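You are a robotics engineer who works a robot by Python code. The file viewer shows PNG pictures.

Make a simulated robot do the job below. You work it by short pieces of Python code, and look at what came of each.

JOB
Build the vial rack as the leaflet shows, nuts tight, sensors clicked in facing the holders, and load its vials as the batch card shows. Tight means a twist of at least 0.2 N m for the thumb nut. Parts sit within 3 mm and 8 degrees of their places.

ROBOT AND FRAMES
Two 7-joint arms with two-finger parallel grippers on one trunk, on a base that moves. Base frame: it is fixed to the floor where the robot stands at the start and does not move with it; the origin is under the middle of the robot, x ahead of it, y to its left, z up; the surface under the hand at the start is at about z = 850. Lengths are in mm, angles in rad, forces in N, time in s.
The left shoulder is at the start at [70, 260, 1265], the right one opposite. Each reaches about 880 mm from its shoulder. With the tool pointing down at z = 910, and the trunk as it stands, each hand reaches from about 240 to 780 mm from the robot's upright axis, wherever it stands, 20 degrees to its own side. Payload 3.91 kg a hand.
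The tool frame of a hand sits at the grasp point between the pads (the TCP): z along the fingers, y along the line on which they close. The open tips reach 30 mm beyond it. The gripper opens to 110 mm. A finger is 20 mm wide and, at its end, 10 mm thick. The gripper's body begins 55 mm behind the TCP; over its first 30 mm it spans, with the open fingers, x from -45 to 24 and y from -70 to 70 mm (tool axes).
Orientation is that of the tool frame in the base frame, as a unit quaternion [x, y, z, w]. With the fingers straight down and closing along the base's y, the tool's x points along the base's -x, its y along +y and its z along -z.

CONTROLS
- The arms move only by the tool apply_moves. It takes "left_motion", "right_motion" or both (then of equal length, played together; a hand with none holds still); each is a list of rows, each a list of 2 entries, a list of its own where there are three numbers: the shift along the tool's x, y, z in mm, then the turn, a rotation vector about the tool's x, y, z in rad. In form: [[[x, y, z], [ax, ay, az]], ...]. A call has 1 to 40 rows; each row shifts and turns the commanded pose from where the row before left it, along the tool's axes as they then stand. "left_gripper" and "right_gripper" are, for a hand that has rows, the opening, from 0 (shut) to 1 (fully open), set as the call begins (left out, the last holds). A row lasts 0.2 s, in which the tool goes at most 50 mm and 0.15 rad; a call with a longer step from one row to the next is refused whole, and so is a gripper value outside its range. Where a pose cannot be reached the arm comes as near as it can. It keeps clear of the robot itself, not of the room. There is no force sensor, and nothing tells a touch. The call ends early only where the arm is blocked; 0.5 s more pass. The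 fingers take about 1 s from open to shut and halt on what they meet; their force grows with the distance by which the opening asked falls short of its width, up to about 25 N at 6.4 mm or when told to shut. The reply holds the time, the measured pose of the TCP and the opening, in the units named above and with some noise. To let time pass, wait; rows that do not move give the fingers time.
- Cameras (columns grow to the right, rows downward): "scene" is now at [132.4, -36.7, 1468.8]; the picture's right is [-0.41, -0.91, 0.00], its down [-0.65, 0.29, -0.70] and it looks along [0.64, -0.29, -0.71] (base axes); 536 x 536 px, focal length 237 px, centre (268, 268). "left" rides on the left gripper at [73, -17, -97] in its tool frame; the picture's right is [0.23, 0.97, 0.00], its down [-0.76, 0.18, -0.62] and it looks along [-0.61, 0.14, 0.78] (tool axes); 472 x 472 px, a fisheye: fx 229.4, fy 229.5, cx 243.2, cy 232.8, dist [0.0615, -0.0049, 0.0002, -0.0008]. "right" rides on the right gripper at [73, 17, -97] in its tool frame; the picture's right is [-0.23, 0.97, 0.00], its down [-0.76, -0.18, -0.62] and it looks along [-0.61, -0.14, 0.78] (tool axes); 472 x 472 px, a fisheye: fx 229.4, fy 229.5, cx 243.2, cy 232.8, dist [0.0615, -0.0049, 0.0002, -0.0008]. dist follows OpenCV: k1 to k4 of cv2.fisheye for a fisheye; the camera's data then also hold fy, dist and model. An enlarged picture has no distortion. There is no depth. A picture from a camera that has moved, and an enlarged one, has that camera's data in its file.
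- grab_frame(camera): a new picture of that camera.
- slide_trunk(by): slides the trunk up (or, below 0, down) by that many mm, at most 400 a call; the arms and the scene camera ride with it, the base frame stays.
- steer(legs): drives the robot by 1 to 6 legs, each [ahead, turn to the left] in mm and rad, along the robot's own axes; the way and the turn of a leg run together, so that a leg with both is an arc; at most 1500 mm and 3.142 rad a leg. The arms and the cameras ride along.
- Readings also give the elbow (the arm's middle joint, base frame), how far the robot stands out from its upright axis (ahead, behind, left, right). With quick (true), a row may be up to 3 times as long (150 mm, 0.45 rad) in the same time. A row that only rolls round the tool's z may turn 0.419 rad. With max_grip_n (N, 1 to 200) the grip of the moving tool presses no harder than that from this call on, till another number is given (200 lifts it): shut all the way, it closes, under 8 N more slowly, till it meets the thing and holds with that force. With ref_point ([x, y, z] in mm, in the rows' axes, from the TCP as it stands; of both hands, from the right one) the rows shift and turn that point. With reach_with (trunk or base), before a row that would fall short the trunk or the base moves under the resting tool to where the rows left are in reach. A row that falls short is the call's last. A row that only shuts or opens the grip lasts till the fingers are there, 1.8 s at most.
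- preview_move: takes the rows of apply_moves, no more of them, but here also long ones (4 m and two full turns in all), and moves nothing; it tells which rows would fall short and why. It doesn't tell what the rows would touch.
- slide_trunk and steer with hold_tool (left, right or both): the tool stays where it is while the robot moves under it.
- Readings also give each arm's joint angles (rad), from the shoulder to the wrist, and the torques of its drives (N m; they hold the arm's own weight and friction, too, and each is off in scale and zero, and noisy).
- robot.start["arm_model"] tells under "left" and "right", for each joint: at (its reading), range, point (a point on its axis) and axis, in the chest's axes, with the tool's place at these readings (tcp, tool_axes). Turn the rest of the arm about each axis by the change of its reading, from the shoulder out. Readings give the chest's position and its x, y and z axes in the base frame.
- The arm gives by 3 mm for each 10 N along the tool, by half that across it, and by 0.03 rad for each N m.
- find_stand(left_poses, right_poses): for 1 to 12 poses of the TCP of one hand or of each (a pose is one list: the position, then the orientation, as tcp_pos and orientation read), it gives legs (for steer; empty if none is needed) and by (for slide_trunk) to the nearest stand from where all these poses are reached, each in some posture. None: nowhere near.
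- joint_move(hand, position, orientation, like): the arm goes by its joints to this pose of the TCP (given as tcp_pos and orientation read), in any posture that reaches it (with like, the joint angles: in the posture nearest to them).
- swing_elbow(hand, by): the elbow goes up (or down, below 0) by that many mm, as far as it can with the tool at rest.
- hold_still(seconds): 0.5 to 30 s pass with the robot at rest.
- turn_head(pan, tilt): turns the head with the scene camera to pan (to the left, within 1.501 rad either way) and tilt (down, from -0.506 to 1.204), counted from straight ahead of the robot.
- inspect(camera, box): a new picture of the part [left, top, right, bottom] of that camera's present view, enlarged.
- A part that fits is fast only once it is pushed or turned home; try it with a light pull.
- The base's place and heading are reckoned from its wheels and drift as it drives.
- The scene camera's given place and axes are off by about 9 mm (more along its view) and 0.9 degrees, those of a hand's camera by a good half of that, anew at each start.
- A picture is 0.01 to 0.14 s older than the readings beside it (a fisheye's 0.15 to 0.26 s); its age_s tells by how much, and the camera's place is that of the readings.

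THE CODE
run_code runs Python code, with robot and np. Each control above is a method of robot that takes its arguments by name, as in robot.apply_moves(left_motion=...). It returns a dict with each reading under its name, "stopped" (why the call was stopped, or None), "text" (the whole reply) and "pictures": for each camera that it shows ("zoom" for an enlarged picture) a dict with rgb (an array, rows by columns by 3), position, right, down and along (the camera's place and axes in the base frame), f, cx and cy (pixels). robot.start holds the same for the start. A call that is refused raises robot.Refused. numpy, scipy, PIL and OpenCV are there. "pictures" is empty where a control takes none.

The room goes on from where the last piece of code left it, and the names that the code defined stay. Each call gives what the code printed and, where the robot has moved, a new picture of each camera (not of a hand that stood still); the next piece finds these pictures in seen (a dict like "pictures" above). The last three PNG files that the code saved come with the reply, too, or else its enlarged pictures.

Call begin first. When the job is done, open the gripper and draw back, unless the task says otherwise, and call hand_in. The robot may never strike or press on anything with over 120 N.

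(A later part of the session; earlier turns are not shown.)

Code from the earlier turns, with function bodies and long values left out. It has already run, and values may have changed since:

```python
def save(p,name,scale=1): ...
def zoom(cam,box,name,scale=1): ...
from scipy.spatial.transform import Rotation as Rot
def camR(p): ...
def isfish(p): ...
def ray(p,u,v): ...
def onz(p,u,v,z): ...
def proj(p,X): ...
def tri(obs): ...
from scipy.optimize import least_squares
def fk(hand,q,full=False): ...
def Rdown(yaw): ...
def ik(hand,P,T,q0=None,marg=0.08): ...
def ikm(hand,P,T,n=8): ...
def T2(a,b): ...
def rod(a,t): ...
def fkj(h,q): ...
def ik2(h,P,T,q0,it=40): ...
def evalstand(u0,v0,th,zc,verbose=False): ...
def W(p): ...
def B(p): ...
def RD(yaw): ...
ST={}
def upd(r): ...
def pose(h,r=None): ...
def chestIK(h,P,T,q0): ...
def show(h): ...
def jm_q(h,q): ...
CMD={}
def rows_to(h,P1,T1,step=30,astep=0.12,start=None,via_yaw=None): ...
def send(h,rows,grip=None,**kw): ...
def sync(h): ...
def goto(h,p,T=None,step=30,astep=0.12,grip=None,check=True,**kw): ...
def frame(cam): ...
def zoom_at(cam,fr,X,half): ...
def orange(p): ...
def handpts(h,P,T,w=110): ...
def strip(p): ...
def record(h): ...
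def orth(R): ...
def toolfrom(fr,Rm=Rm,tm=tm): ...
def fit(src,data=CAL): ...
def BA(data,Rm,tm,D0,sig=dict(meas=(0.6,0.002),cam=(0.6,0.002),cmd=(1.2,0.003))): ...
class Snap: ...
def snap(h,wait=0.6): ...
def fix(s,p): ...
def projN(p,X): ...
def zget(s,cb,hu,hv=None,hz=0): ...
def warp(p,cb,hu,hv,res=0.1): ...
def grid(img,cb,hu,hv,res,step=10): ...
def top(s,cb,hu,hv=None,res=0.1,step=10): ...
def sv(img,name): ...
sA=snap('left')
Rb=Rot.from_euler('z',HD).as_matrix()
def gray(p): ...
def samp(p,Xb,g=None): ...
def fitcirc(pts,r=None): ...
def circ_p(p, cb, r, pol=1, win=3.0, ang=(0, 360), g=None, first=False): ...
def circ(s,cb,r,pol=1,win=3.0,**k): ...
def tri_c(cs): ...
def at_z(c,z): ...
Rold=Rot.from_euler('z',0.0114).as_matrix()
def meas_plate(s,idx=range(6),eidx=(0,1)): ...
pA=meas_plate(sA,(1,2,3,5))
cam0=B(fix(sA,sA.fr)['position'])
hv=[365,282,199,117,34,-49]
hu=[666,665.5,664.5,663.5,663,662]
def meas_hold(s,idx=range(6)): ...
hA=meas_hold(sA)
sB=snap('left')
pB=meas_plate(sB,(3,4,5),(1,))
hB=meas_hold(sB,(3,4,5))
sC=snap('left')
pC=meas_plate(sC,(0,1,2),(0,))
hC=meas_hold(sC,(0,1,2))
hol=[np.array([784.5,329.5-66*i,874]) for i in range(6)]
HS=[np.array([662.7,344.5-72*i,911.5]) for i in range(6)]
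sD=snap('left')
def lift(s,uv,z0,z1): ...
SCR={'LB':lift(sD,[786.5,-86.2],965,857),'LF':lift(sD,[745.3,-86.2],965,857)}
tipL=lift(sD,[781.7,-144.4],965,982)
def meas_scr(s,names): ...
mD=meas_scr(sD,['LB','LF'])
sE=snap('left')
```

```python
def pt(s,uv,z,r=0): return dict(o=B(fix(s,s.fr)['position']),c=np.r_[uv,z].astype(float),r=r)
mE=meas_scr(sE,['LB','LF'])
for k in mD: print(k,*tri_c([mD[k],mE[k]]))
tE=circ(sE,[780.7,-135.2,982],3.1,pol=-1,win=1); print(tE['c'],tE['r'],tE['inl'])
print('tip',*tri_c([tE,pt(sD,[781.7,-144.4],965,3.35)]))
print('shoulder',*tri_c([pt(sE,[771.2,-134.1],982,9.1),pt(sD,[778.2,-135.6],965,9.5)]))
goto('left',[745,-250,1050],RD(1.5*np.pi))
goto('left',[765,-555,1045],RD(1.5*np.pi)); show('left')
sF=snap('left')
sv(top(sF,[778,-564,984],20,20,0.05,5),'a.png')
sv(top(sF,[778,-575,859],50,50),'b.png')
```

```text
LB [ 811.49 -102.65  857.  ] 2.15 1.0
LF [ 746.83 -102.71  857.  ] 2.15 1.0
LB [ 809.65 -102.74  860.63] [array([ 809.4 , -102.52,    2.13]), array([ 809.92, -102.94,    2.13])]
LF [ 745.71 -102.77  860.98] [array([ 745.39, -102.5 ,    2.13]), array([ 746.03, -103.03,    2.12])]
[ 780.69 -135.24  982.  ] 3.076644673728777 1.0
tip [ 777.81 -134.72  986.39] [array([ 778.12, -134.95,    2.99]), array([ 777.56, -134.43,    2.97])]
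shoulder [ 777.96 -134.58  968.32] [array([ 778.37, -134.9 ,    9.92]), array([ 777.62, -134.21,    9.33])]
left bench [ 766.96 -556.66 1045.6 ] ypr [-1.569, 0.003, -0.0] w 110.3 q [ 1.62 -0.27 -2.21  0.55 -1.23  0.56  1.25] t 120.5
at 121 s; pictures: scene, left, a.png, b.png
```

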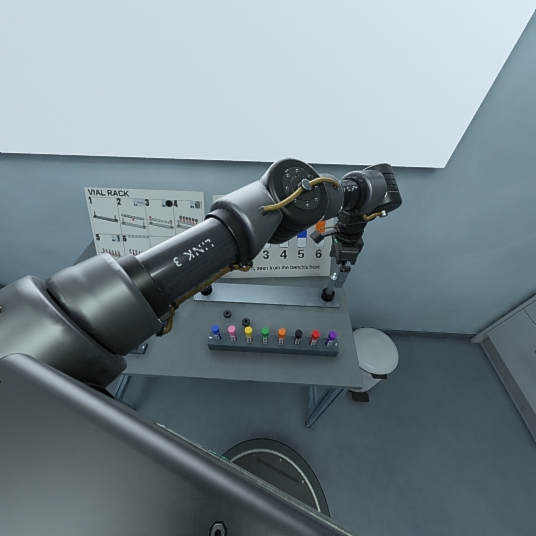

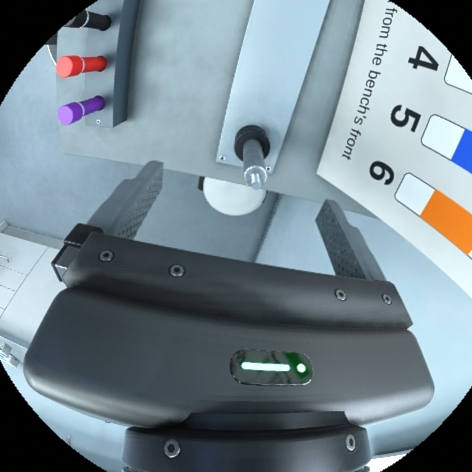

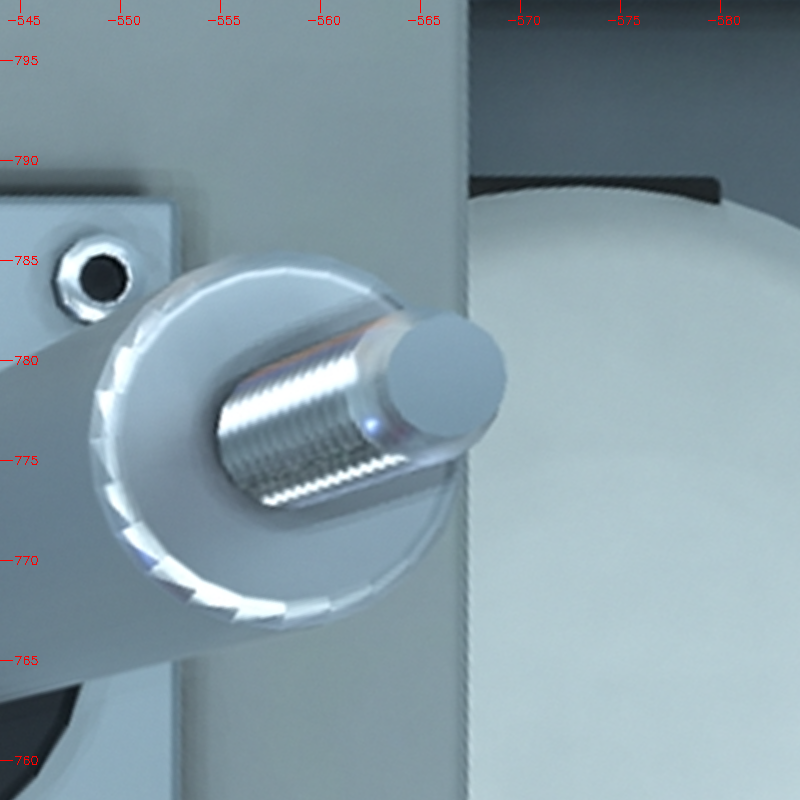

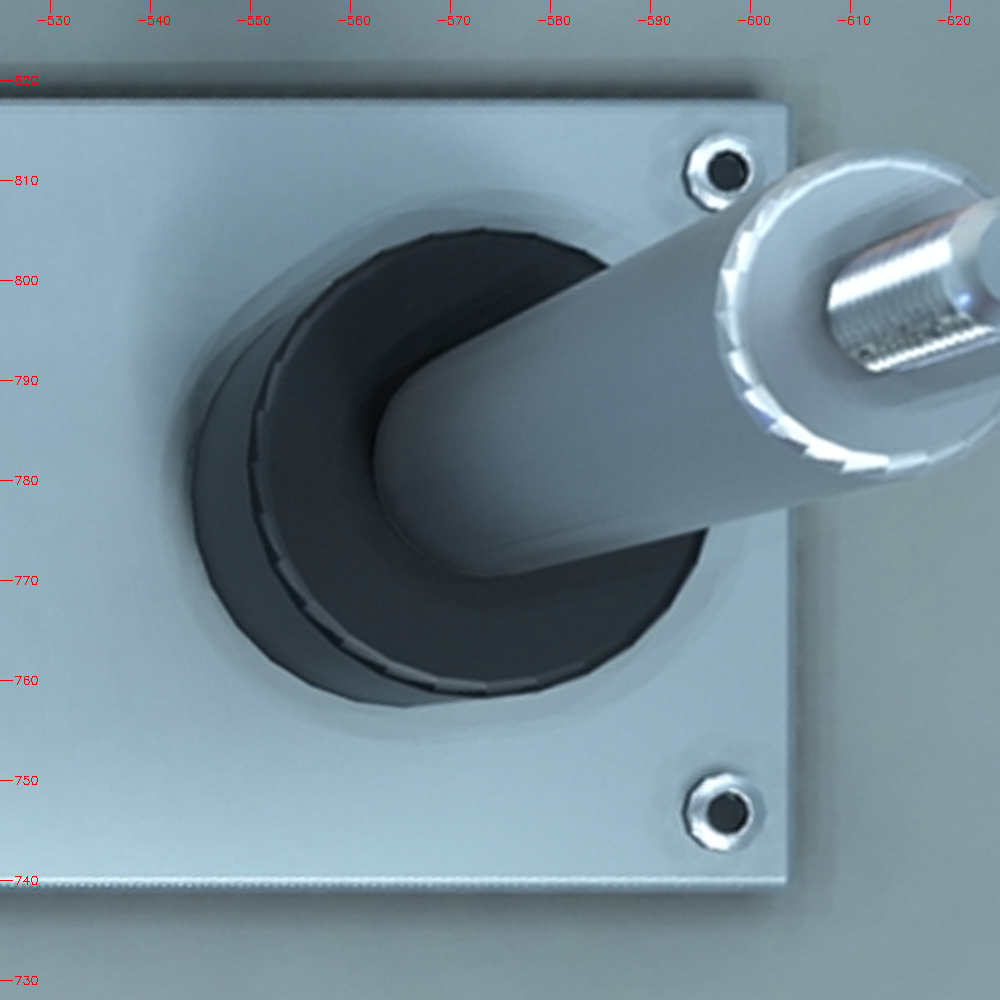

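```python
SCR.update(LB=np.array([809.7,-102.8,860.8]),LF=np.array([745.7,-102.8,860.8]),RB=np.array([810.5,-597.1,860.8]),RF=np.array([746.6,-597.1,860.8]))
mF=meas_scr(sF,['RB','RF']); tF=circ(sF,[779.2,-566.3,984],3.05,pol=-1,win=0.6,ang=(110,250)); print(tF['c'],tF['r'],tF['inl'])
goto('left',[700,-450,1060],RD(1.5*np.pi))
goto('left',[670,-330,1060],RD(np.pi)); show('left')
sG=snap('left')
sv(grid(warp(fix(sG,sG.fr),[690,-350,860],170,280,0.5),[690,-350,860],170,280,0.5,50),'a.png')
sv(top(sG,[675,-250,862],45,50),'b.png')
```

```text
RB [ 810.52 -597.12  860.8 ] 2.1 1.0
RF [ 746.67 -597.09  860.8 ] 2.11 0.99
[ 779.23 -566.34  984.  ] 2.9705754615563045 0.7888888888888889
left bench [ 670.36 -330.96 1058.5 ] ypr [-3.14, 0.005, 0.005] w 110.3 q [ 1.85  0.47 -2.14  1.96 -1.07  0.07  0.21] t 125.8
at 126 s; pictures: scene, left, a.png, b.png
```

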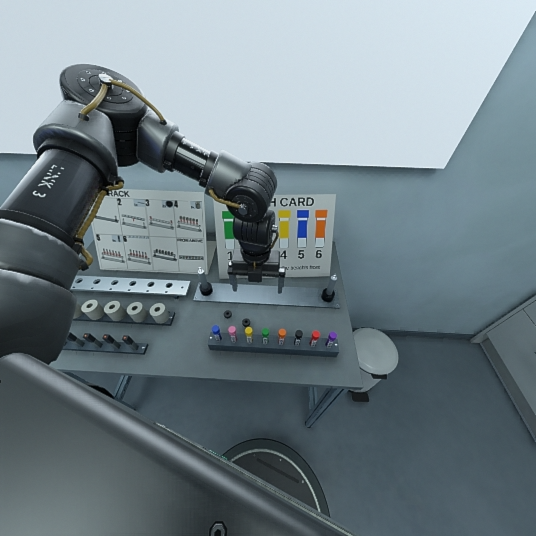

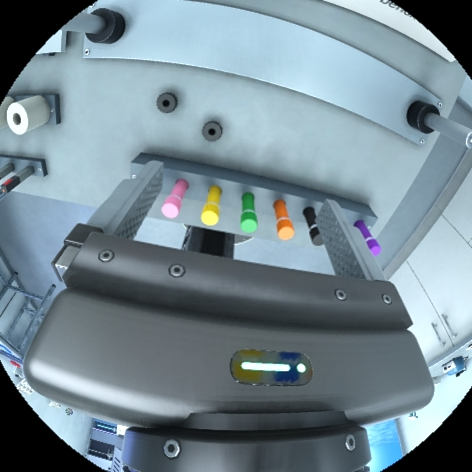

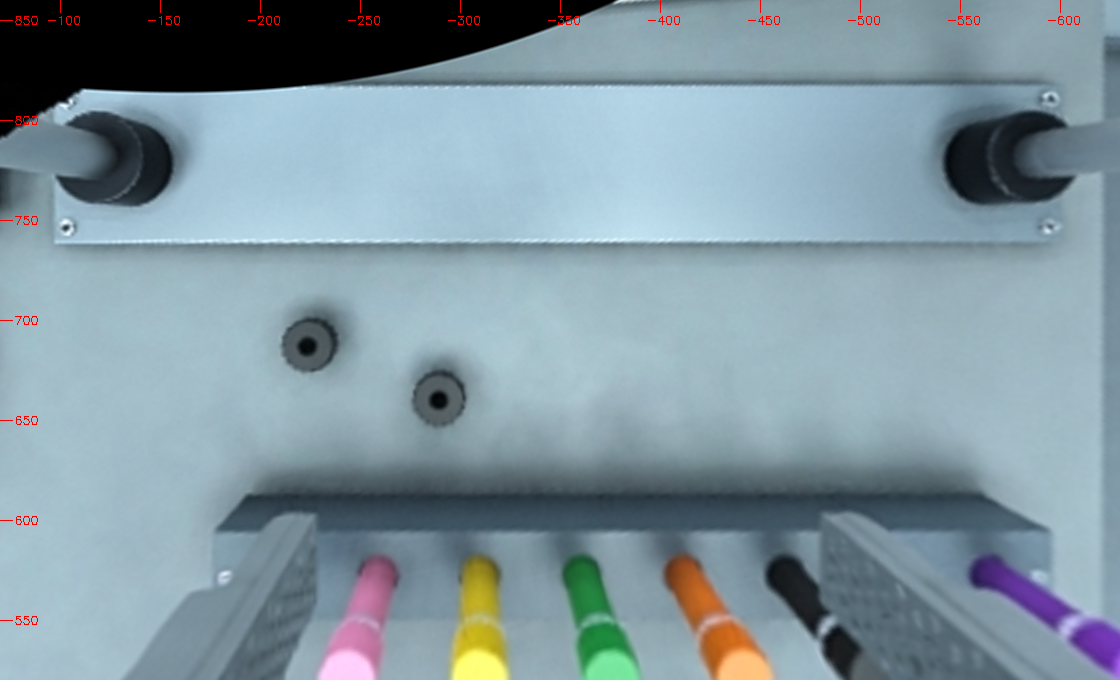

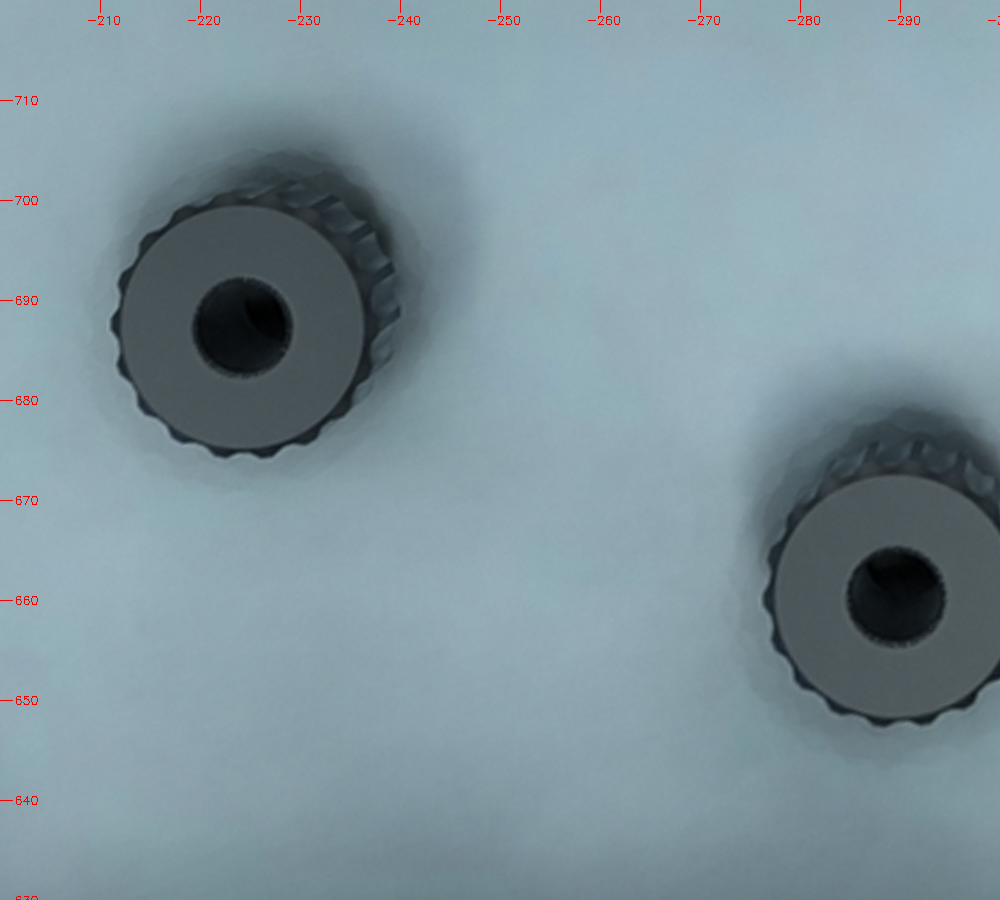

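```python
LM={k:dict(X=v.copy(),r=2.12,pol=1) for k,v in SCR.items()}
LM['N1']=dict(X=lift(sG,[687.3,-224.2],862,865),r=4.85,pol=1); LM['N2']=dict(X=lift(sG,[660.3,-289.6],862,865),r=4.85,pol=1)
def visible(s,Xb,m=12):
    c=projN(fix(s,s.fr),W(Xb)); N=s.fr['rgb'].shape[0]
    return m<c[0]<N-m and m<c[1]<min(N-m,235+0.18*c[0] if s.h=='left' else 310-0.18*c[0]) and np.hypot(c[0]-243,c[1]-233)<262
SN=[]
def observe(s,names,win=1.8,vb=True,minin=0.75):
    if not hasattr(s,'obs'): s.obs={}; SN.append(s)
    for n in names:
        L=LM[n]
        if not visible(s,L['X']): continue
        try: c=circ(s,L['X'],L['r'],L['pol'],win=win)
        except Exception as ex: continue
        ok=c['inl']>minin and abs(c['r']-L['r'])<0.12+0.04*L['r']
        if vb: print(n,c['c']-L['X'],round(c['r'],2),round(c['inl'],2),'' if ok else 'REJ')
        if ok: s.obs[n]=c
for s_,d in ((sD,mD),(sE,mE),(sF,mF)): s_.obs=dict(d); SN.append(s_)
sE.obs['TL']=tE; sF.obs['TR']=tF; sD.obs['TL']=pt(sD,[781.7,-144.4],965,3.35)
LM['TL']=dict(X=np.array([777.8,-134.7,986.3]),r=2.98,pol=-1); LM['TR']=dict(X=np.array([778.8,-565.1,986.3]),r=2.98,pol=-1)
observe(sG,['LF','RB','RF','N1','N2'],win=2.5)
sv(np.hstack([top(sG,[585,-193,885],15,15,0.06,5),top(sG,[585,-566,885],15,15,0.06,5)]),'a.png')
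goto('left',[700,-350,1100],RD(1.5*np.pi)); 
sH=snap('left'); observe(sH,list(LM),win=2.5)
goto('left',[700,-350,1100],RD(2*np.pi-0.45)); show('left')
sI=snap('left'); observe(sI,list(LM),win=2.5)
sv(np.hstack([top(sI,[585,-193,885],15,15,0.06,5),top(sI,[585,-566,885],15,15,0.06,5)]),'b.png')
sv(np.hstack([top(sI,LM['TL']['X'],15,15,0.06,5),top(sI,LM['TR']['X'],15,15,0.06,5)]),'c.png')
```

```text
LF [ 0.79 -0.05  0.  ] 2.1 1.0 
RB [-0.25  2.2   0.  ] 2.06 1.0 
RF [-0.26  0.67  0.  ] 3.54 0.43 REJ
N1 [-0.1  -0.06  0.  ] 4.99 0.91 
N2 [-0.01 -0.04  0.  ] 4.97 0.96 
RB [-0.24  0.47  0.  ] 2.02 0.97 
RF [-0.22  0.35  0.  ] 1.97 1.0 
N1 [ 0.14 -1.14  0.  ] 4.89 0.81 
N2 [ 0.04 -1.26  0.  ] 4.98 0.88 
left bench [ 699.38 -349.17 1100.6 ] ypr [-0.447, -0.004, 0.001] w 110.3 q [ 1.83  0.47 -1.94  1.82 -1.27  0.16  2.81] t 132.8
LB [-0.24 -0.15  0.  ] 3.03 0.43 REJ
LF [ 0.18 -1.09  0.  ] 2.09 1.0 
RB [-0.08  0.15  0.  ] 2.89 0.3 REJ
RF [-0.05  0.29  0.  ] 2.02 1.0 
N1 [ 0.09 -1.18  0.  ] 4.79 0.74 REJ
N2 [ 0.22 -1.02  0.  ] 4.88 0.78 
TL [ 0.21 -0.74  0.  ] 3.01 1.0 
TR [-0.54  0.48  0.  ] 3.9 0.37 REJ
at 133 s; pictures: scene, left, a.png, b.png, c.png
```

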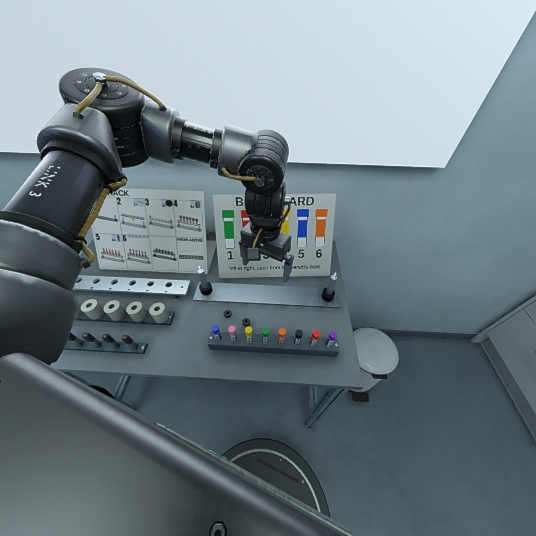

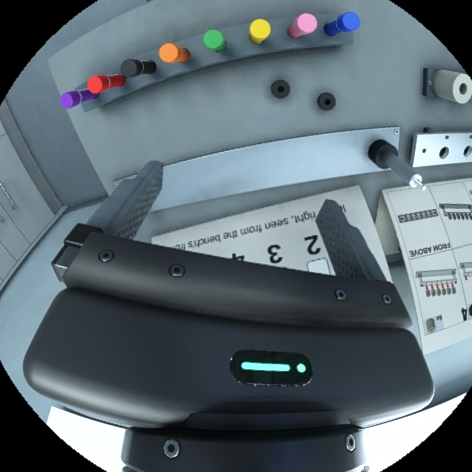

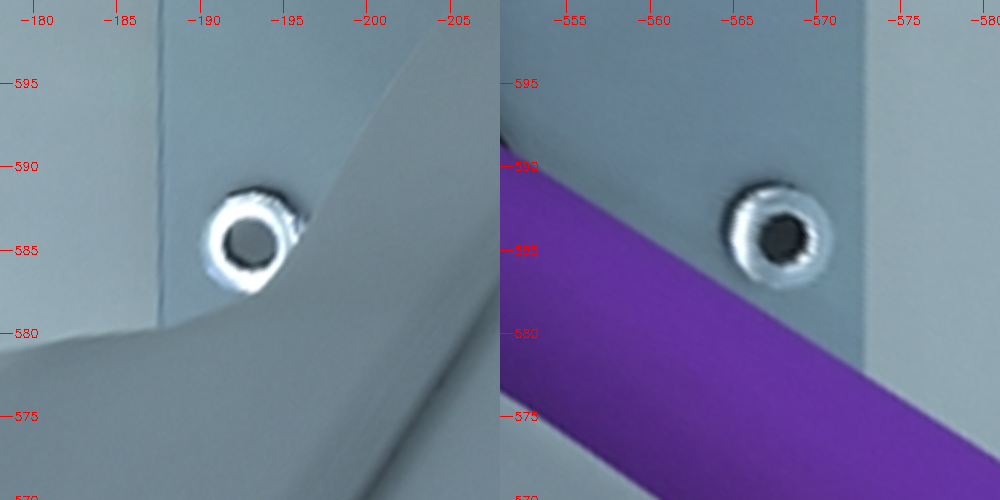

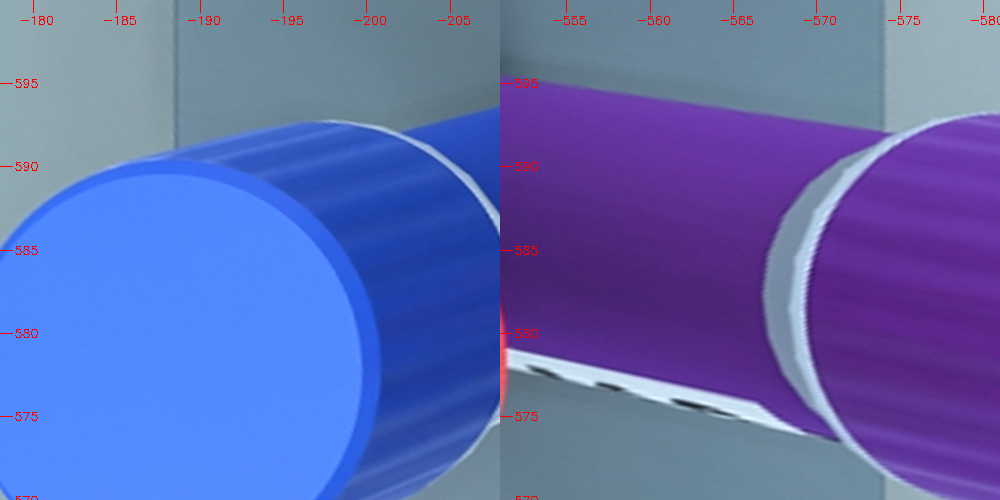

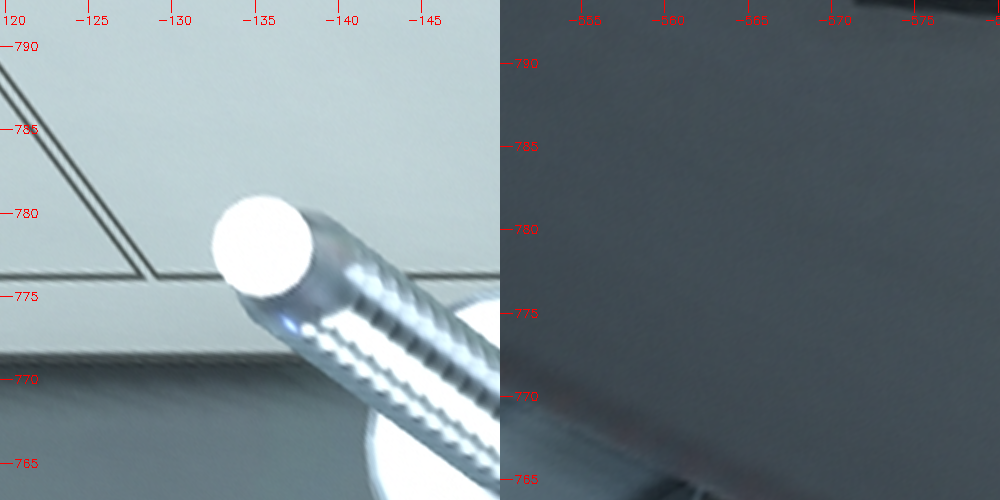

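```python
def mapBA(snaps,fixed=(),dist=(),vb=True,sp=0.45,sr=0.0009,si=0.06):
    names=sorted({n for s in snaps for n in s.obs if n in LM}); free=[n for n in names if n not in fixed]
    X0=np.array([LM[n]['X'] for n in free]).reshape(-1,3); nf=len(free)
    def f(x):
        X={n:LM[n]['X'] for n in names}; X.update(zip(free,X0+x[:3*nf].reshape(-1,3))); Q=x[3*nf:].reshape(-1,6); out=[x[:3*nf]/20]
        for s,q in zip(snaps,Q):
            out+=[q[:3]/sp,q[3:]/1000/sr]; dR=Rot.from_rotvec(q[3:]/1000).as_matrix(); Pb=B(s.P)
            for n,c in s.obs.items():
                if n not in X: continue
                d=c['c']-c['o']; d=dR@d/np.linalg.norm(d); o=Pb+q[:3]+dR@(c['o']-Pb); w=X[n]-o; out.append((w-d*(w@d))/si)
        for a,b,L in dist: out.append([(np.linalg.norm(X[a]-X[b])-L)/0.03,(X[a][2]-X[b][2])/0.03])
        return np.concatenate(out)
    r=least_squares(f,np.zeros(3*nf+6*len(snaps)),max_nfev=30)
    for n,x in zip(free,X0+r.x[:3*nf].reshape(-1,3)):
        LM[n]['X']=x
        if vb: print(n,x)
    for s,q in zip(snaps,r.x[3*nf:].reshape(-1,6)):
        s.corr=q; s.Pb=B(s.P)+q[:3]; s.Tb=Rot.from_rotvec(q[3:]/1000).as_matrix()@Rb.T@s.T
        if vb: print('corr',q,len(s.obs))
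    if vb: print('chi',np.sqrt(np.mean(r.fun**2)),abs(r.fun).max())
LM['VL']=dict(X=np.array([585.4,-193.1,885.]),r=1.6,pol=1); LM['VR']=dict(X=np.array([585.7,-568,885.]),r=1.6,pol=1)
for p_,yaw in (([778,-350,1030],1.5*np.pi),([740,-240,1050],1.5*np.pi),([690,-200,1050],1.25*np.pi),([690,-160,1050],1.5*np.pi)):
    goto('left',p_,RD(yaw)); s_=snap('left'); observe(s_,list(LM),win=2.2,minin=0.7); print()
    if p_[0]==778: save(s_.fr,'a.png',2)
mapBA(SN,dist=[('TL','TR',430),('LF','RF',494),('LB','RB',494),('LF','LB',64),('RF','RB',64)])
```

```text
RB [-0.29 -0.06  0.  ] 1.65 0.51 REJ
RF [-0.2  0.6  0. ] 1.75 0.49 REJ
N1 [-0.72 -0.37  0.  ] 5.02 0.92 
N2 [-0.71 -0.69  0.  ] 5.03 0.98 
VR [ 0.62 -0.55  0.  ] 2.17 0.32 REJ

LB [-1.49  0.79  0.  ] 2.46 0.31 REJ
LF [0.96 0.38 0.  ] 2.12 1.0 
N1 [0.56 0.09 0.  ] 4.99 0.97 
N2 [0.81 0.39 0.  ] 4.99 0.97 
TL [0.52 0.38 0.  ] 2.95 1.0 
VL [ 0.75 -2.5   0.  ] 2.02 0.63 REJ

LB [ 0.23 -0.09  0.  ] 2.14 1.0 
LF [ 0.39 -0.25  0.  ] 2.12 1.0 
RB [-1.03  1.28  0.  ] 3.18 0.26 REJ
RF [1.03 0.16 0.  ] 2.43 0.41 REJ
N1 [-0.27 -1.34  0.  ] 5.02 0.96 
N2 [-0.16 -1.4   0.  ] 5.0 0.93 
TL [ 0.27 -0.19  0.  ] 2.98 0.99 
VL [-0.4  -0.39  0.  ] 1.44 0.41 REJ

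LB [-0.5  -0.18  0.  ] 2.12 1.0 
LF [-0.15 -0.21  0.  ] 2.11 1.0 
N1 [-0.35 -1.34  0.  ] 4.43 0.68 REJ
N2 [-0.29 -1.31  0.  ] 4.42 0.8 REJ
TL [-0.4  -0.18  0.  ] 2.97 1.0 
VL [-0.09 -0.98  0.  ] 1.58 0.43 REJ

LB [ 810.19 -102.8   859.85]
LF [ 746.19 -102.87  859.85]
N1 [ 687.74 -225.93  865.96]
N2 [ 661.13 -290.57  865.79]
RB [ 810.54 -596.8   859.84]
RF [ 746.54 -596.87  859.85]
TL [ 778.25 -134.84  985.88]
TR [ 778.74 -564.84  985.88]
corr [ 0.61 -0.29 -0.28  0.32 -0.6   0.09] 3
corr [-0.09  0.14 -0.14 -0.26 -0.37 -0.04] 3
corr [-0.1   0.46 -0.19  0.48  0.24  0.42] 3
corr [-0.15 -0.4   0.17 -1.13  0.04  0.51] 4
corr [-0.15  0.43 -0.23  0.15 -0.18  0.52] 4
corr [-0.09  0.2  -0.18  0.78  0.15 -0.36] 4
corr [ 0.12 -0.13 -0.57 -0.28 -0.32 -0.06] 2
corr [-0.55 -0.76  1.21 -0.77  0.57 -0.11] 4
corr [ 0.08  0.1  -0.16  0.06  0.38 -0.61] 5
corr [ 0.31  0.25  0.38 -0.16 -0.18  0.26] 3
chi 0.44379040188069213 2.6899249876206226
at 143 s; pictures: scene, left, a.png
```

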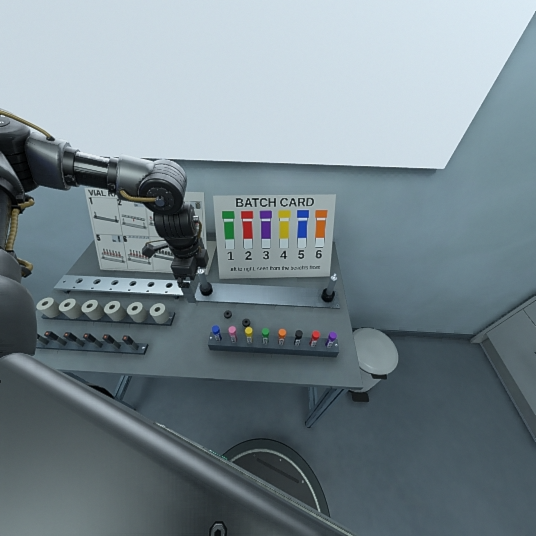

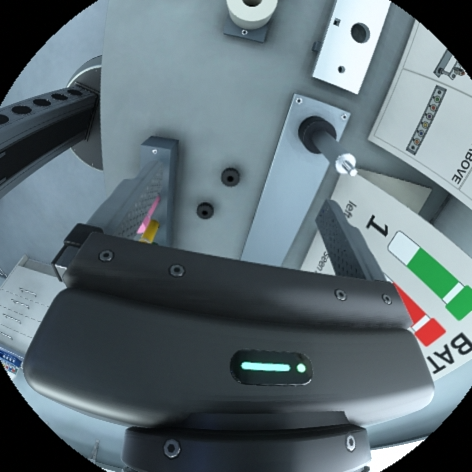

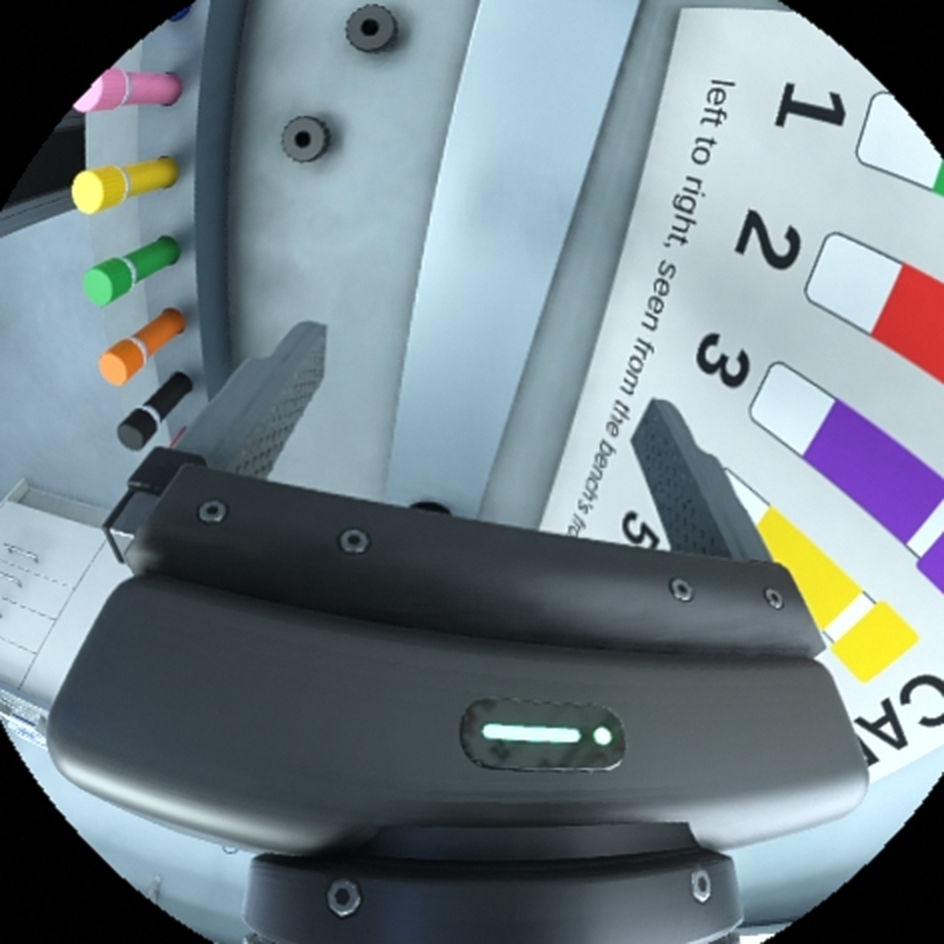

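```python
YP=1.5*np.pi
goto('left',[720,-50,1060],RD(YP))
goto('left',[775,164,1010],RD(YP),grip=0.75)
goto('left',[777.5,164.5,930],RD(YP)); show('left')
s=snap('left'); o=meas_plate(s,(1,2,3),())
print(B(s.P),B(s.cmd[0]))
sv(top(s,[778,200,874],45,60),'a.png')
```

```text
left bench [779.55 166.89 929.5 ] ypr [-1.569, -0.002, 0.006] w 83.3 q [ 1.39  1.16 -2.06  0.93 -0.97  0.32  0.22] t 148.0
h1 [783.59 264.25 874.  ] 12.21 0.97
h2 [783.62 198.51 874.  ] 12.19 0.94
h3 [783.74 132.75 874.  ] 12.23 1.0
[779.09 166.91 930.44] [777.5 164.5 930. ]
at 149 s; pictures: scene, left, a.png
```

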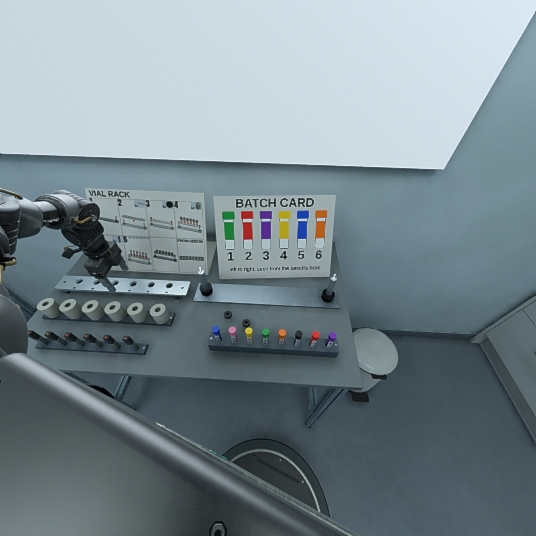

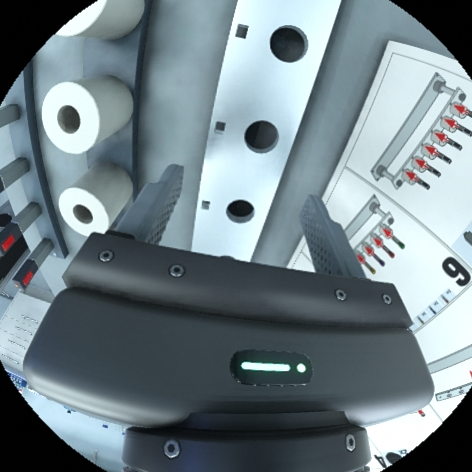

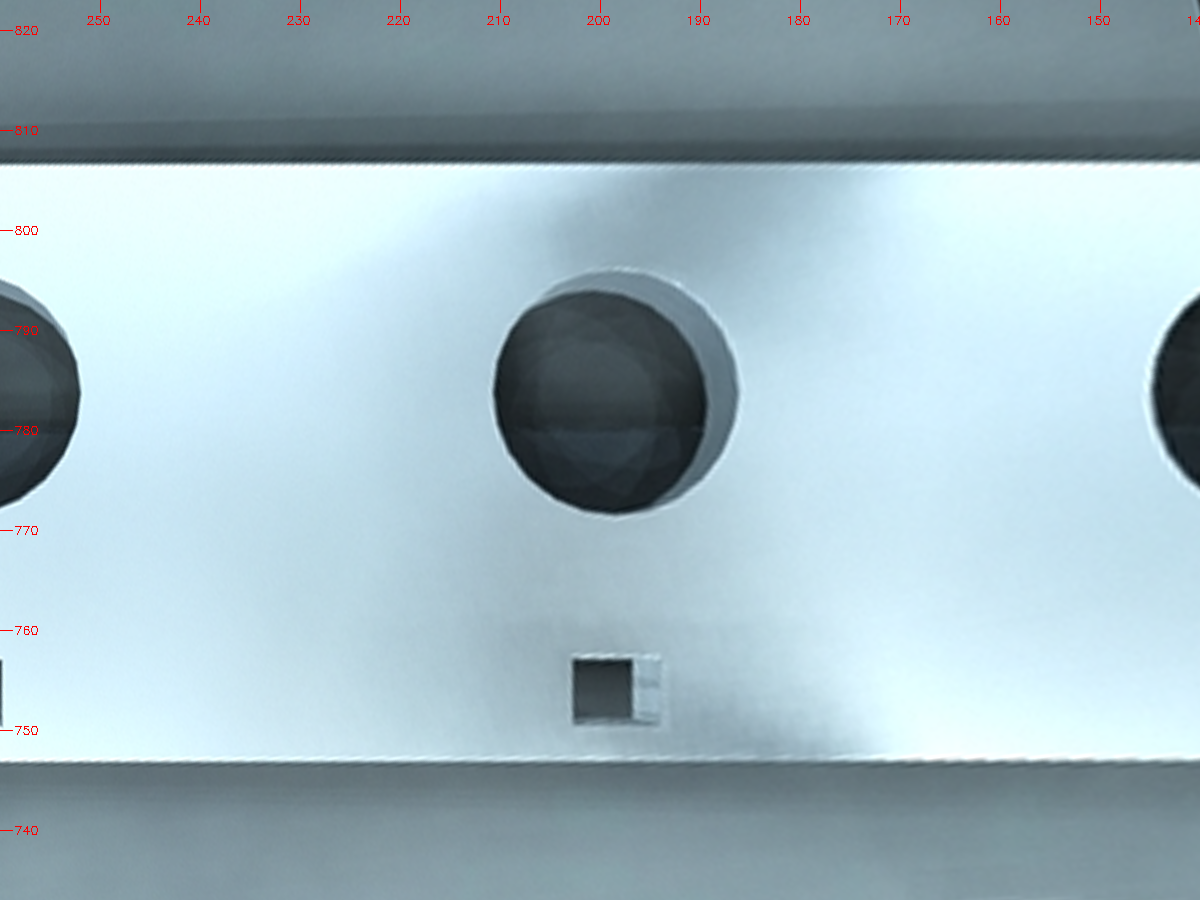

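```python
def nudge(h,dp=(0,0,0),dr=(0,0,0),step=15,grip=None,astep=0.12,**kw):
    P,T=CMD[h]; return goto(h,B(P)+np.array(dp,float),Rot.from_rotvec(W(dr)).as_matrix()@T,step=step,astep=astep,grip=grip,check=False,**kw)
def rerr(s,T): return B(Rot.from_matrix(T@s.T.T).as_rotvec())
def grip(h,w,**kw):
    r=upd(robot.apply_moves(**{h+'_motion':[[[0,0,0],[0,0,0]]],h+'_gripper':float(np.clip(w/110,0,1))},**kw)); return ST[h+'_gripper_width']
print(rerr(s,RD(YP))*1000)
nudge('left',[-2.4,-1.5,-25],rerr(s,RD(YP+0.0012)))
nudge('left',[0,0,-20],step=8)
s=snap('left'); o=meas_plate(s,(1,2,3),()); print(B(s.P),rerr(s,RD(YP))*1000)
save(s.fr,'a.png',2)
```

```text
[3.52 4.95 2.08]
h1 [784.1 263.6 874. ] 12.31 1.0
h2 [783.03 199.39 874.  ] 10.19 0.39
h3 [784.37 131.3  874.  ] 12.33 0.83
[778.32 163.73 884.18] [-5.26 -5.7  -7.85]
at 151 s; pictures: scene, left, a.png
```

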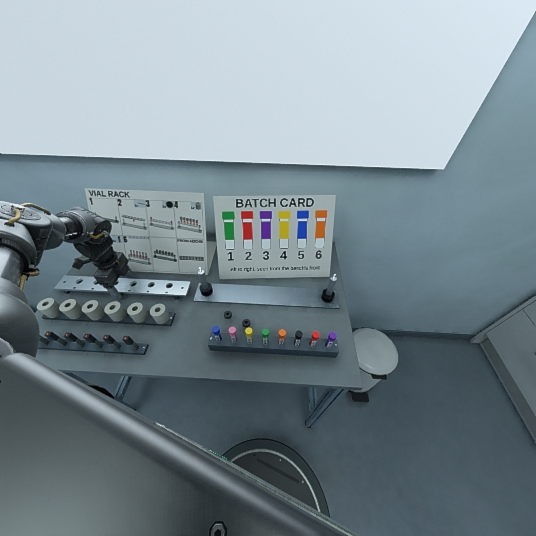

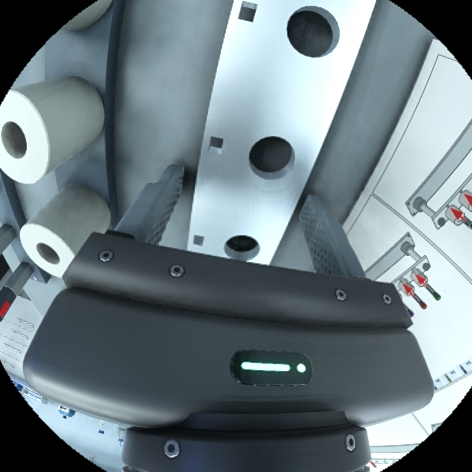

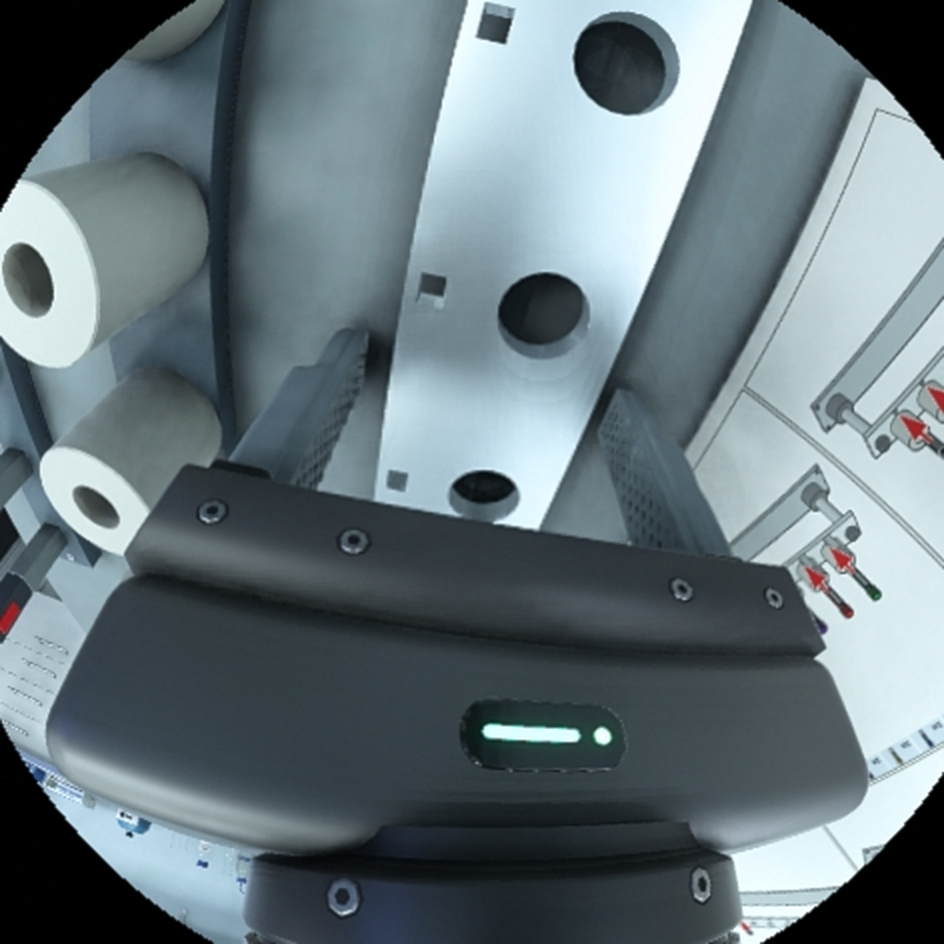

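```python
nudge('left',[0,0,25])
def rel(s):
    cs=[circ(s,hol[i],12.3,win=3) for i in (1,3)]
    k=132/np.linalg.norm(cs[0]['c']-cs[1]['c']); o=cs[0]['o']
    X=[o+(c['c']-o)*k for c in cs]; d=X[0]-X[1]
    return B(s.P)-(X[0]+X[1])/2, (np.arctan2(d[0],d[1]))*1000
def rep(tag):
    s=snap('left',0.5); r_,y=rel(s); print(tag,'cmd',B(s.cmd[0]),'rel',r_,'rot',-rerr(s,RD(YP))*1000,'cmdrot',B(Rot.from_matrix(s.cmd[1]@RD(YP).T).as_rotvec())*1000,'yv %.1f'%y, ST['left_joint angles'])
rep('start')
for i in range(3): nudge('left'); rep('zero')
for i in range(6): nudge('left',dr=[0,0,-0.002]); rep('yaw-')
for i in range(6): nudge('left',dr=[0,0,0.002]); rep('yaw+')
for i in range(4): nudge('left',[0.5,0,0]); rep('u+')
for i in range(4): nudge('left',[-0.5,0,0]); rep('u-')
save(frame('left'),'a.png',0.3)
```

```text
start cmd [775.1 163.  910. ] rel [ -7.65 -33.16  34.92] rot [5.1  4.67 9.03] cmdrot [3.52 4.95 3.28] yv -2.5 [1.312, 1.136, -2.042, 0.888, -0.93, 0.326, 0.237]
zero cmd [775.1 163.  910. ] rel [ -7.88 -33.26  35.04] rot [5.09 4.73 8.92] cmdrot [3.52 4.95 3.28] yv -2.7 [1.311, 1.136, -2.042, 0.888, -0.93, 0.326, 0.237]
zero cmd [775.1 163.  910. ] rel [ -7.78 -33.25  34.99] rot [5.09 4.71 8.93] cmdrot [3.52 4.95 3.28] yv -2.8 [1.311, 1.136, -2.042, 0.888, -0.93, 0.326, 0.237]
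zero cmd [775.1 163.  910. ] rel [ -7.8  -33.24  35.01] rot [5.09 4.71 8.93] cmdrot [3.52 4.95 3.28] yv -2.7 [1.311, 1.136, -2.042, 0.888, -0.93, 0.326, 0.237]
yaw- cmd [775.1 163.  910. ] rel [ -7.78 -33.26  35.01] rot [5.09 4.71 8.93] cmdrot [3.53 4.95 1.28] yv -2.8 [1.311, 1.136, -2.042, 0.888, -0.93, 0.326, 0.237]
yaw- cmd [775.1 163.  910. ] rel [ -8.68 -33.29  34.78] rot [ 4.87  5.52 -2.03] cmdrot [ 3.53  4.94 -0.72] yv -0.6 [1.312, 1.138, -2.044, 0.895, -0.929, 0.323, 0.23]
yaw- cmd [775.1 163.  910. ] rel [ -8.7  -33.22  34.8 ] rot [ 4.86  5.53 -1.98] cmdrot [ 3.54  4.94 -2.72] yv -0.4 [1.312, 1.138, -2.044, 0.895, -0.929, 0.323, 0.23]
yaw- cmd [775.1 163.  910. ] rel [ -8.37 -33.08  35.37] rot [ 4.89  5.49 -1.96] cmdrot [ 3.54  4.94 -4.72] yv -0.3 [1.314, 1.138, -2.044, 0.894, -0.93, 0.325, 0.23]
yaw- cmd [775.1 163.  910. ] rel [ -8.4  -33.2   35.35] rot [ 4.88  5.54 -2.04] cmdrot [ 3.54  4.93 -6.72] yv -0.4 [1.314, 1.138, -2.044, 0.894, -0.93, 0.325, 0.23]
yaw- cmd [775.1 163.  910. ] rel [ -7.98 -33.91  34.95] rot [ 4.26  6.13 -1.6 ] cmdrot [ 3.55  4.93 -8.72] yv -0.9 [1.312, 1.136, -2.044, 0.894, -0.93, 0.323, 0.23]
yaw+ cmd [775.1 163.  910. ] rel [ -7.96 -33.97  34.98] rot [ 4.27  6.11 -1.62] cmdrot [ 3.54  4.93 -6.72] yv -1.0 [1.312, 1.136, -2.044, 0.894, -0.93, 0.323, 0.23]
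yaw+ cmd [775.1 163.  910. ] rel [ -7.97 -33.92  34.98] rot [ 4.26  6.13 -1.58] cmdrot [ 3.54  4.94 -4.72] yv -0.9 [1.312, 1.136, -2.044, 0.894, -0.93, 0.323, 0.23]
yaw+ cmd [775.1 163.  910. ] rel [ -7.96 -33.96  34.99] rot [ 4.25  6.11 -1.62] cmdrot [ 3.54  4.94 -2.72] yv -0.9 [1.312, 1.136, -2.044, 0.894, -0.93, 0.323, 0.23]
yaw+ cmd [775.1 163.  910. ] rel [ -6.81 -34.91  34.76] rot [ 5.29  6.07 -1.33] cmdrot [ 3.53  4.94 -0.72] yv -1.2 [1.312, 1.131, -2.044, 0.888, -0.93, 0.325, 0.23]
yaw+ cmd [775.1 163.  910. ] rel [ -7.75 -34.89  35.58] rot [ 5.33  5.41 -1.77] cmdrot [3.53 4.95 1.28] yv -0.6 [1.314, 1.136, -2.042, 0.897, -0.932, 0.321, 0.232]
yaw+ cmd [775.1 163.  910. ] rel [ -7.59 -34.75  34.33] rot [4.31 5.05 6.85] cmdrot [3.52 4.95 3.28] yv -0.6 [1.309, 1.134, -2.04, 0.892, -0.93, 0.323, 0.239]
u+ cmd [775.6 163.  910. ] rel [ -7.46 -34.71  35.14] rot [4.26 4.3  7.  ] cmdrot [3.52 4.95 3.28] yv -0.6 [1.312, 1.134, -2.04, 0.892, -0.934, 0.323, 0.239]
u+ cmd [776.1 163.  910. ] rel [ -7.49 -34.75  35.12] rot [4.26 4.31 6.94] cmdrot [3.52 4.95 3.28] yv -0.7 [1.312, 1.134, -2.04, 0.892, -0.932, 0.323, 0.239]
u+ cmd [776.6 163.  910. ] rel [ -6.31 -34.64  35.94] rot [4.19 4.95 6.75] cmdrot [3.52 4.95 3.28] yv -0.5 [1.314, 1.131, -2.04, 0.885, -0.935, 0.326, 0.236]
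u+ cmd [777.1 163.  910. ] rel [ -6.14 -34.66  35.69] rot [4.2  4.99 6.75] cmdrot [3.52 4.95 3.28] yv -0.6 [1.312, 1.131, -2.04, 0.883, -0.935, 0.326, 0.236]
u- cmd [776.6 163.  910. ] rel [ -6.14 -34.65  35.71] rot [4.2  4.97 6.73] cmdrot [3.52 4.95 3.28] yv -0.4 [1.312, 1.131, -2.04, 0.883, -0.935, 0.326, 0.236]
u- cmd [776.1 163.  910. ] rel [ -6.13 -34.63  35.72] rot [4.2  4.97 6.77] cmdrot [3.52 4.95 3.28] yv -0.5 [1.312, 1.131, -2.04, 0.883, -0.935, 0.326, 0.236]
u- cmd [775.6 163.  910. ] rel [ -7.26 -34.32  35.46] rot [4.03 5.28 6.59] cmdrot [3.52 4.95 3.28] yv -0.4 [1.312, 1.134, -2.039, 0.89, -0.934, 0.323, 0.237]
u- cmd [775.1 163.  910. ] rel [ -8.15 -34.32  35.28] rot [4.42 4.68 5.89] cmdrot [3.52 4.95 3.28] yv 0.3 [1.312, 1.138, -2.039, 0.895, -0.934, 0.321, 0.239]
at 173 s; pictures: scene, left, a.png
```

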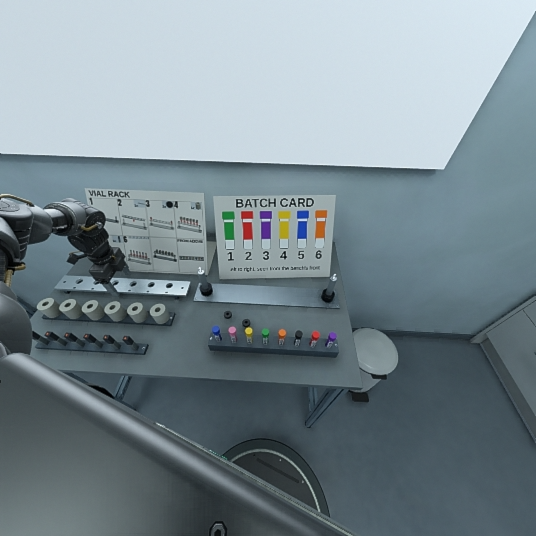

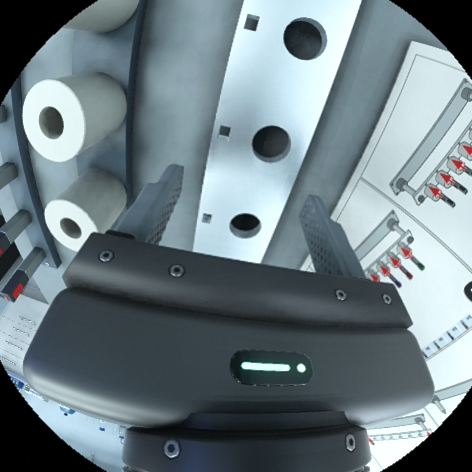

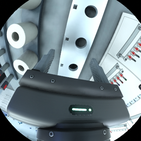

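```python
def rep(tag):
    s=snap('left',0.5); r_,y=rel(s); rot=-rerr(s,RD(YP))*1000; cr=B(Rot.from_matrix(s.cmd[1]@RD(YP).T).as_rotvec())*1000
    print(tag,'cmd',B(s.cmd[0]),'rel-cmd',r_-B(s.cmd[0])+[784.3,197.5,874],'cmdrot',cr,'rot-cmd',rot-cr+[0,0,y+1],'q7',ST['left_joint angles'][6])
def away_back(h,dp,dr,ap=(0,0,8),ar=(0,0,0.05)):
    P,T=CMD[h]; P1=P+W(dp); T1=Rot.from_rotvec(W(dr)).as_matrix()@T
    Pa=P1+W(ap); Ta=Rot.from_rotvec(W(ar)).as_matrix()@T1
    rows=rows_to(h,Pa,Ta,50,0.14)+[[[0,0,0],[0,0,0]]]+rows_to(h,P1,T1,50,0.14,start=(Pa,Ta))
    r=send(h,rows); CMD[h]=(P1,T1); return r
for i in range(8): away_back('left',[0,0,0],[0,0,-0.002]); rep('ab yaw')
for i in range(6): away_back('left',[0.3,0,0],[0,0,0]); rep('ab u')
for by in (3,3,-1,-1,-2,-2):
    upd(robot.slide_trunk(by=by)); CMD['left']=(CMD['left'][0]+[0,0,by],CMD['left'][1]); rep('trunk%d'%by)
save(frame('left'),'a.png',0.3)
```

```text
ab yaw cmd [775.1 163.  910. ] rel-cmd [ 1.62  0.62 -1.43] cmdrot [3.53 4.95 1.28] rot-cmd [ 1.26 -1.49  4.08] q7 0.232
ab yaw cmd [775.1 163.  910. ] rel-cmd [ 0.39  0.66 -0.78] cmdrot [ 3.53  4.94 -0.72] rot-cmd [ 0.86 -0.63  3.13] q7 0.23
ab yaw cmd [775.1 163.  910. ] rel-cmd [ 1.14 -0.19 -0.38] cmdrot [ 3.54  4.94 -2.72] rot-cmd [-0.51 -3.4   2.04] q7 0.225
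ab yaw cmd [775.1 163.  910. ] rel-cmd [ 0.27  0.71 -1.27] cmdrot [ 3.54  4.94 -4.72] rot-cmd [-1.05 -3.64  2.07] q7 0.222
ab yaw cmd [775.1 163.  910. ] rel-cmd [0.37 1.43 0.49] cmdrot [ 3.54  4.93 -6.72] rot-cmd [-2.01 -2.37  4.66] q7 0.216
ab yaw cmd [775.1 163.  910. ] rel-cmd [0.83 1.93 0.21] cmdrot [ 3.55  4.93 -8.72] rot-cmd [-1.23 -2.1   2.08] q7 0.208
ab yaw cmd [775.1 163.  910. ] rel-cmd [ 0.82  0.41 -0.87] cmdrot [  3.55   4.93 -10.72] rot-cmd [-0.19 -2.95  4.89] q7 0.211
ab yaw cmd [775.1 163.  910. ] rel-cmd [-0.31 -0.74 -0.67] cmdrot [  3.56   4.92 -12.72] rot-cmd [-1.67 -2.72  4.93] q7 0.213
ab u cmd [775.4 163.  910. ] rel-cmd [ 0.38 -0.24 -0.72] cmdrot [  3.56   4.92 -12.72] rot-cmd [-1.47 -4.1  -0.78] q7 0.229
ab u cmd [775.7 163.  910. ] rel-cmd [ 0.46  0.01 -0.6 ] cmdrot [  3.56   4.92 -12.72] rot-cmd [-1.4  -4.88 -1.6 ] q7 0.222
ab u cmd [776. 163. 910.] rel-cmd [ 1.1  -0.06 -0.71] cmdrot [  3.56   4.92 -12.72] rot-cmd [-1.69 -3.83 -1.29] q7 0.218
ab u cmd [776.3 163.  910. ] rel-cmd [ 0.92 -0.86 -0.05] cmdrot [  3.56   4.92 -12.72] rot-cmd [-1.58 -5.83 -1.48] q7 0.218
ab u cmd [776.6 163.  910. ] rel-cmd [ 0.58 -0.45  0.47] cmdrot [  3.56   4.92 -12.72] rot-cmd [-1.84 -5.83 -1.42] q7 0.213
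ab u cmd [776.9 163.  910. ] rel-cmd [0.96 0.81 0.42] cmdrot [  3.56   4.92 -12.72] rot-cmd [-3.45 -4.9  -1.94] q7 0.206
trunk3 cmd [776.9 163.  913. ] rel-cmd [1.14 1.07 0.11] cmdrot [  3.56   4.92 -12.72] rot-cmd [-4.37 -5.77 -1.73] q7 0.216
trunk3 cmd [776.9 163.  916. ] rel-cmd [1.53 1.17 0.14] cmdrot [  3.56   4.92 -12.72] rot-cmd [-4.24 -3.6  -1.75] q7 0.22
trunk-1 cmd [776.9 163.  915. ] rel-cmd [0.74 1.08 0.01] cmdrot [  3.56   4.92 -12.72] rot-cmd [-4.46 -4.23 -1.71] q7 0.222
trunk-1 cmd [776.9 163.  914. ] rel-cmd [ 0.74  1.16 -0.16] cmdrot [  3.56   4.92 -12.72] rot-cmd [-3.76 -6.12 -1.55] q7 0.222
trunk-2 cmd [776.9 163.  912. ] rel-cmd [1.13 1.12 0.37] cmdrot [  3.56   4.92 -12.72] rot-cmd [-3.99 -6.09 -1.57] q7 0.215
trunk-2 cmd [776.9 163.  910. ] rel-cmd [1.3  1.08 0.21] cmdrot [  3.56   4.92 -12.72] rot-cmd [-3.16 -4.3  -1.41] q7 0.216
at 203 s; pictures: scene, a.png
```

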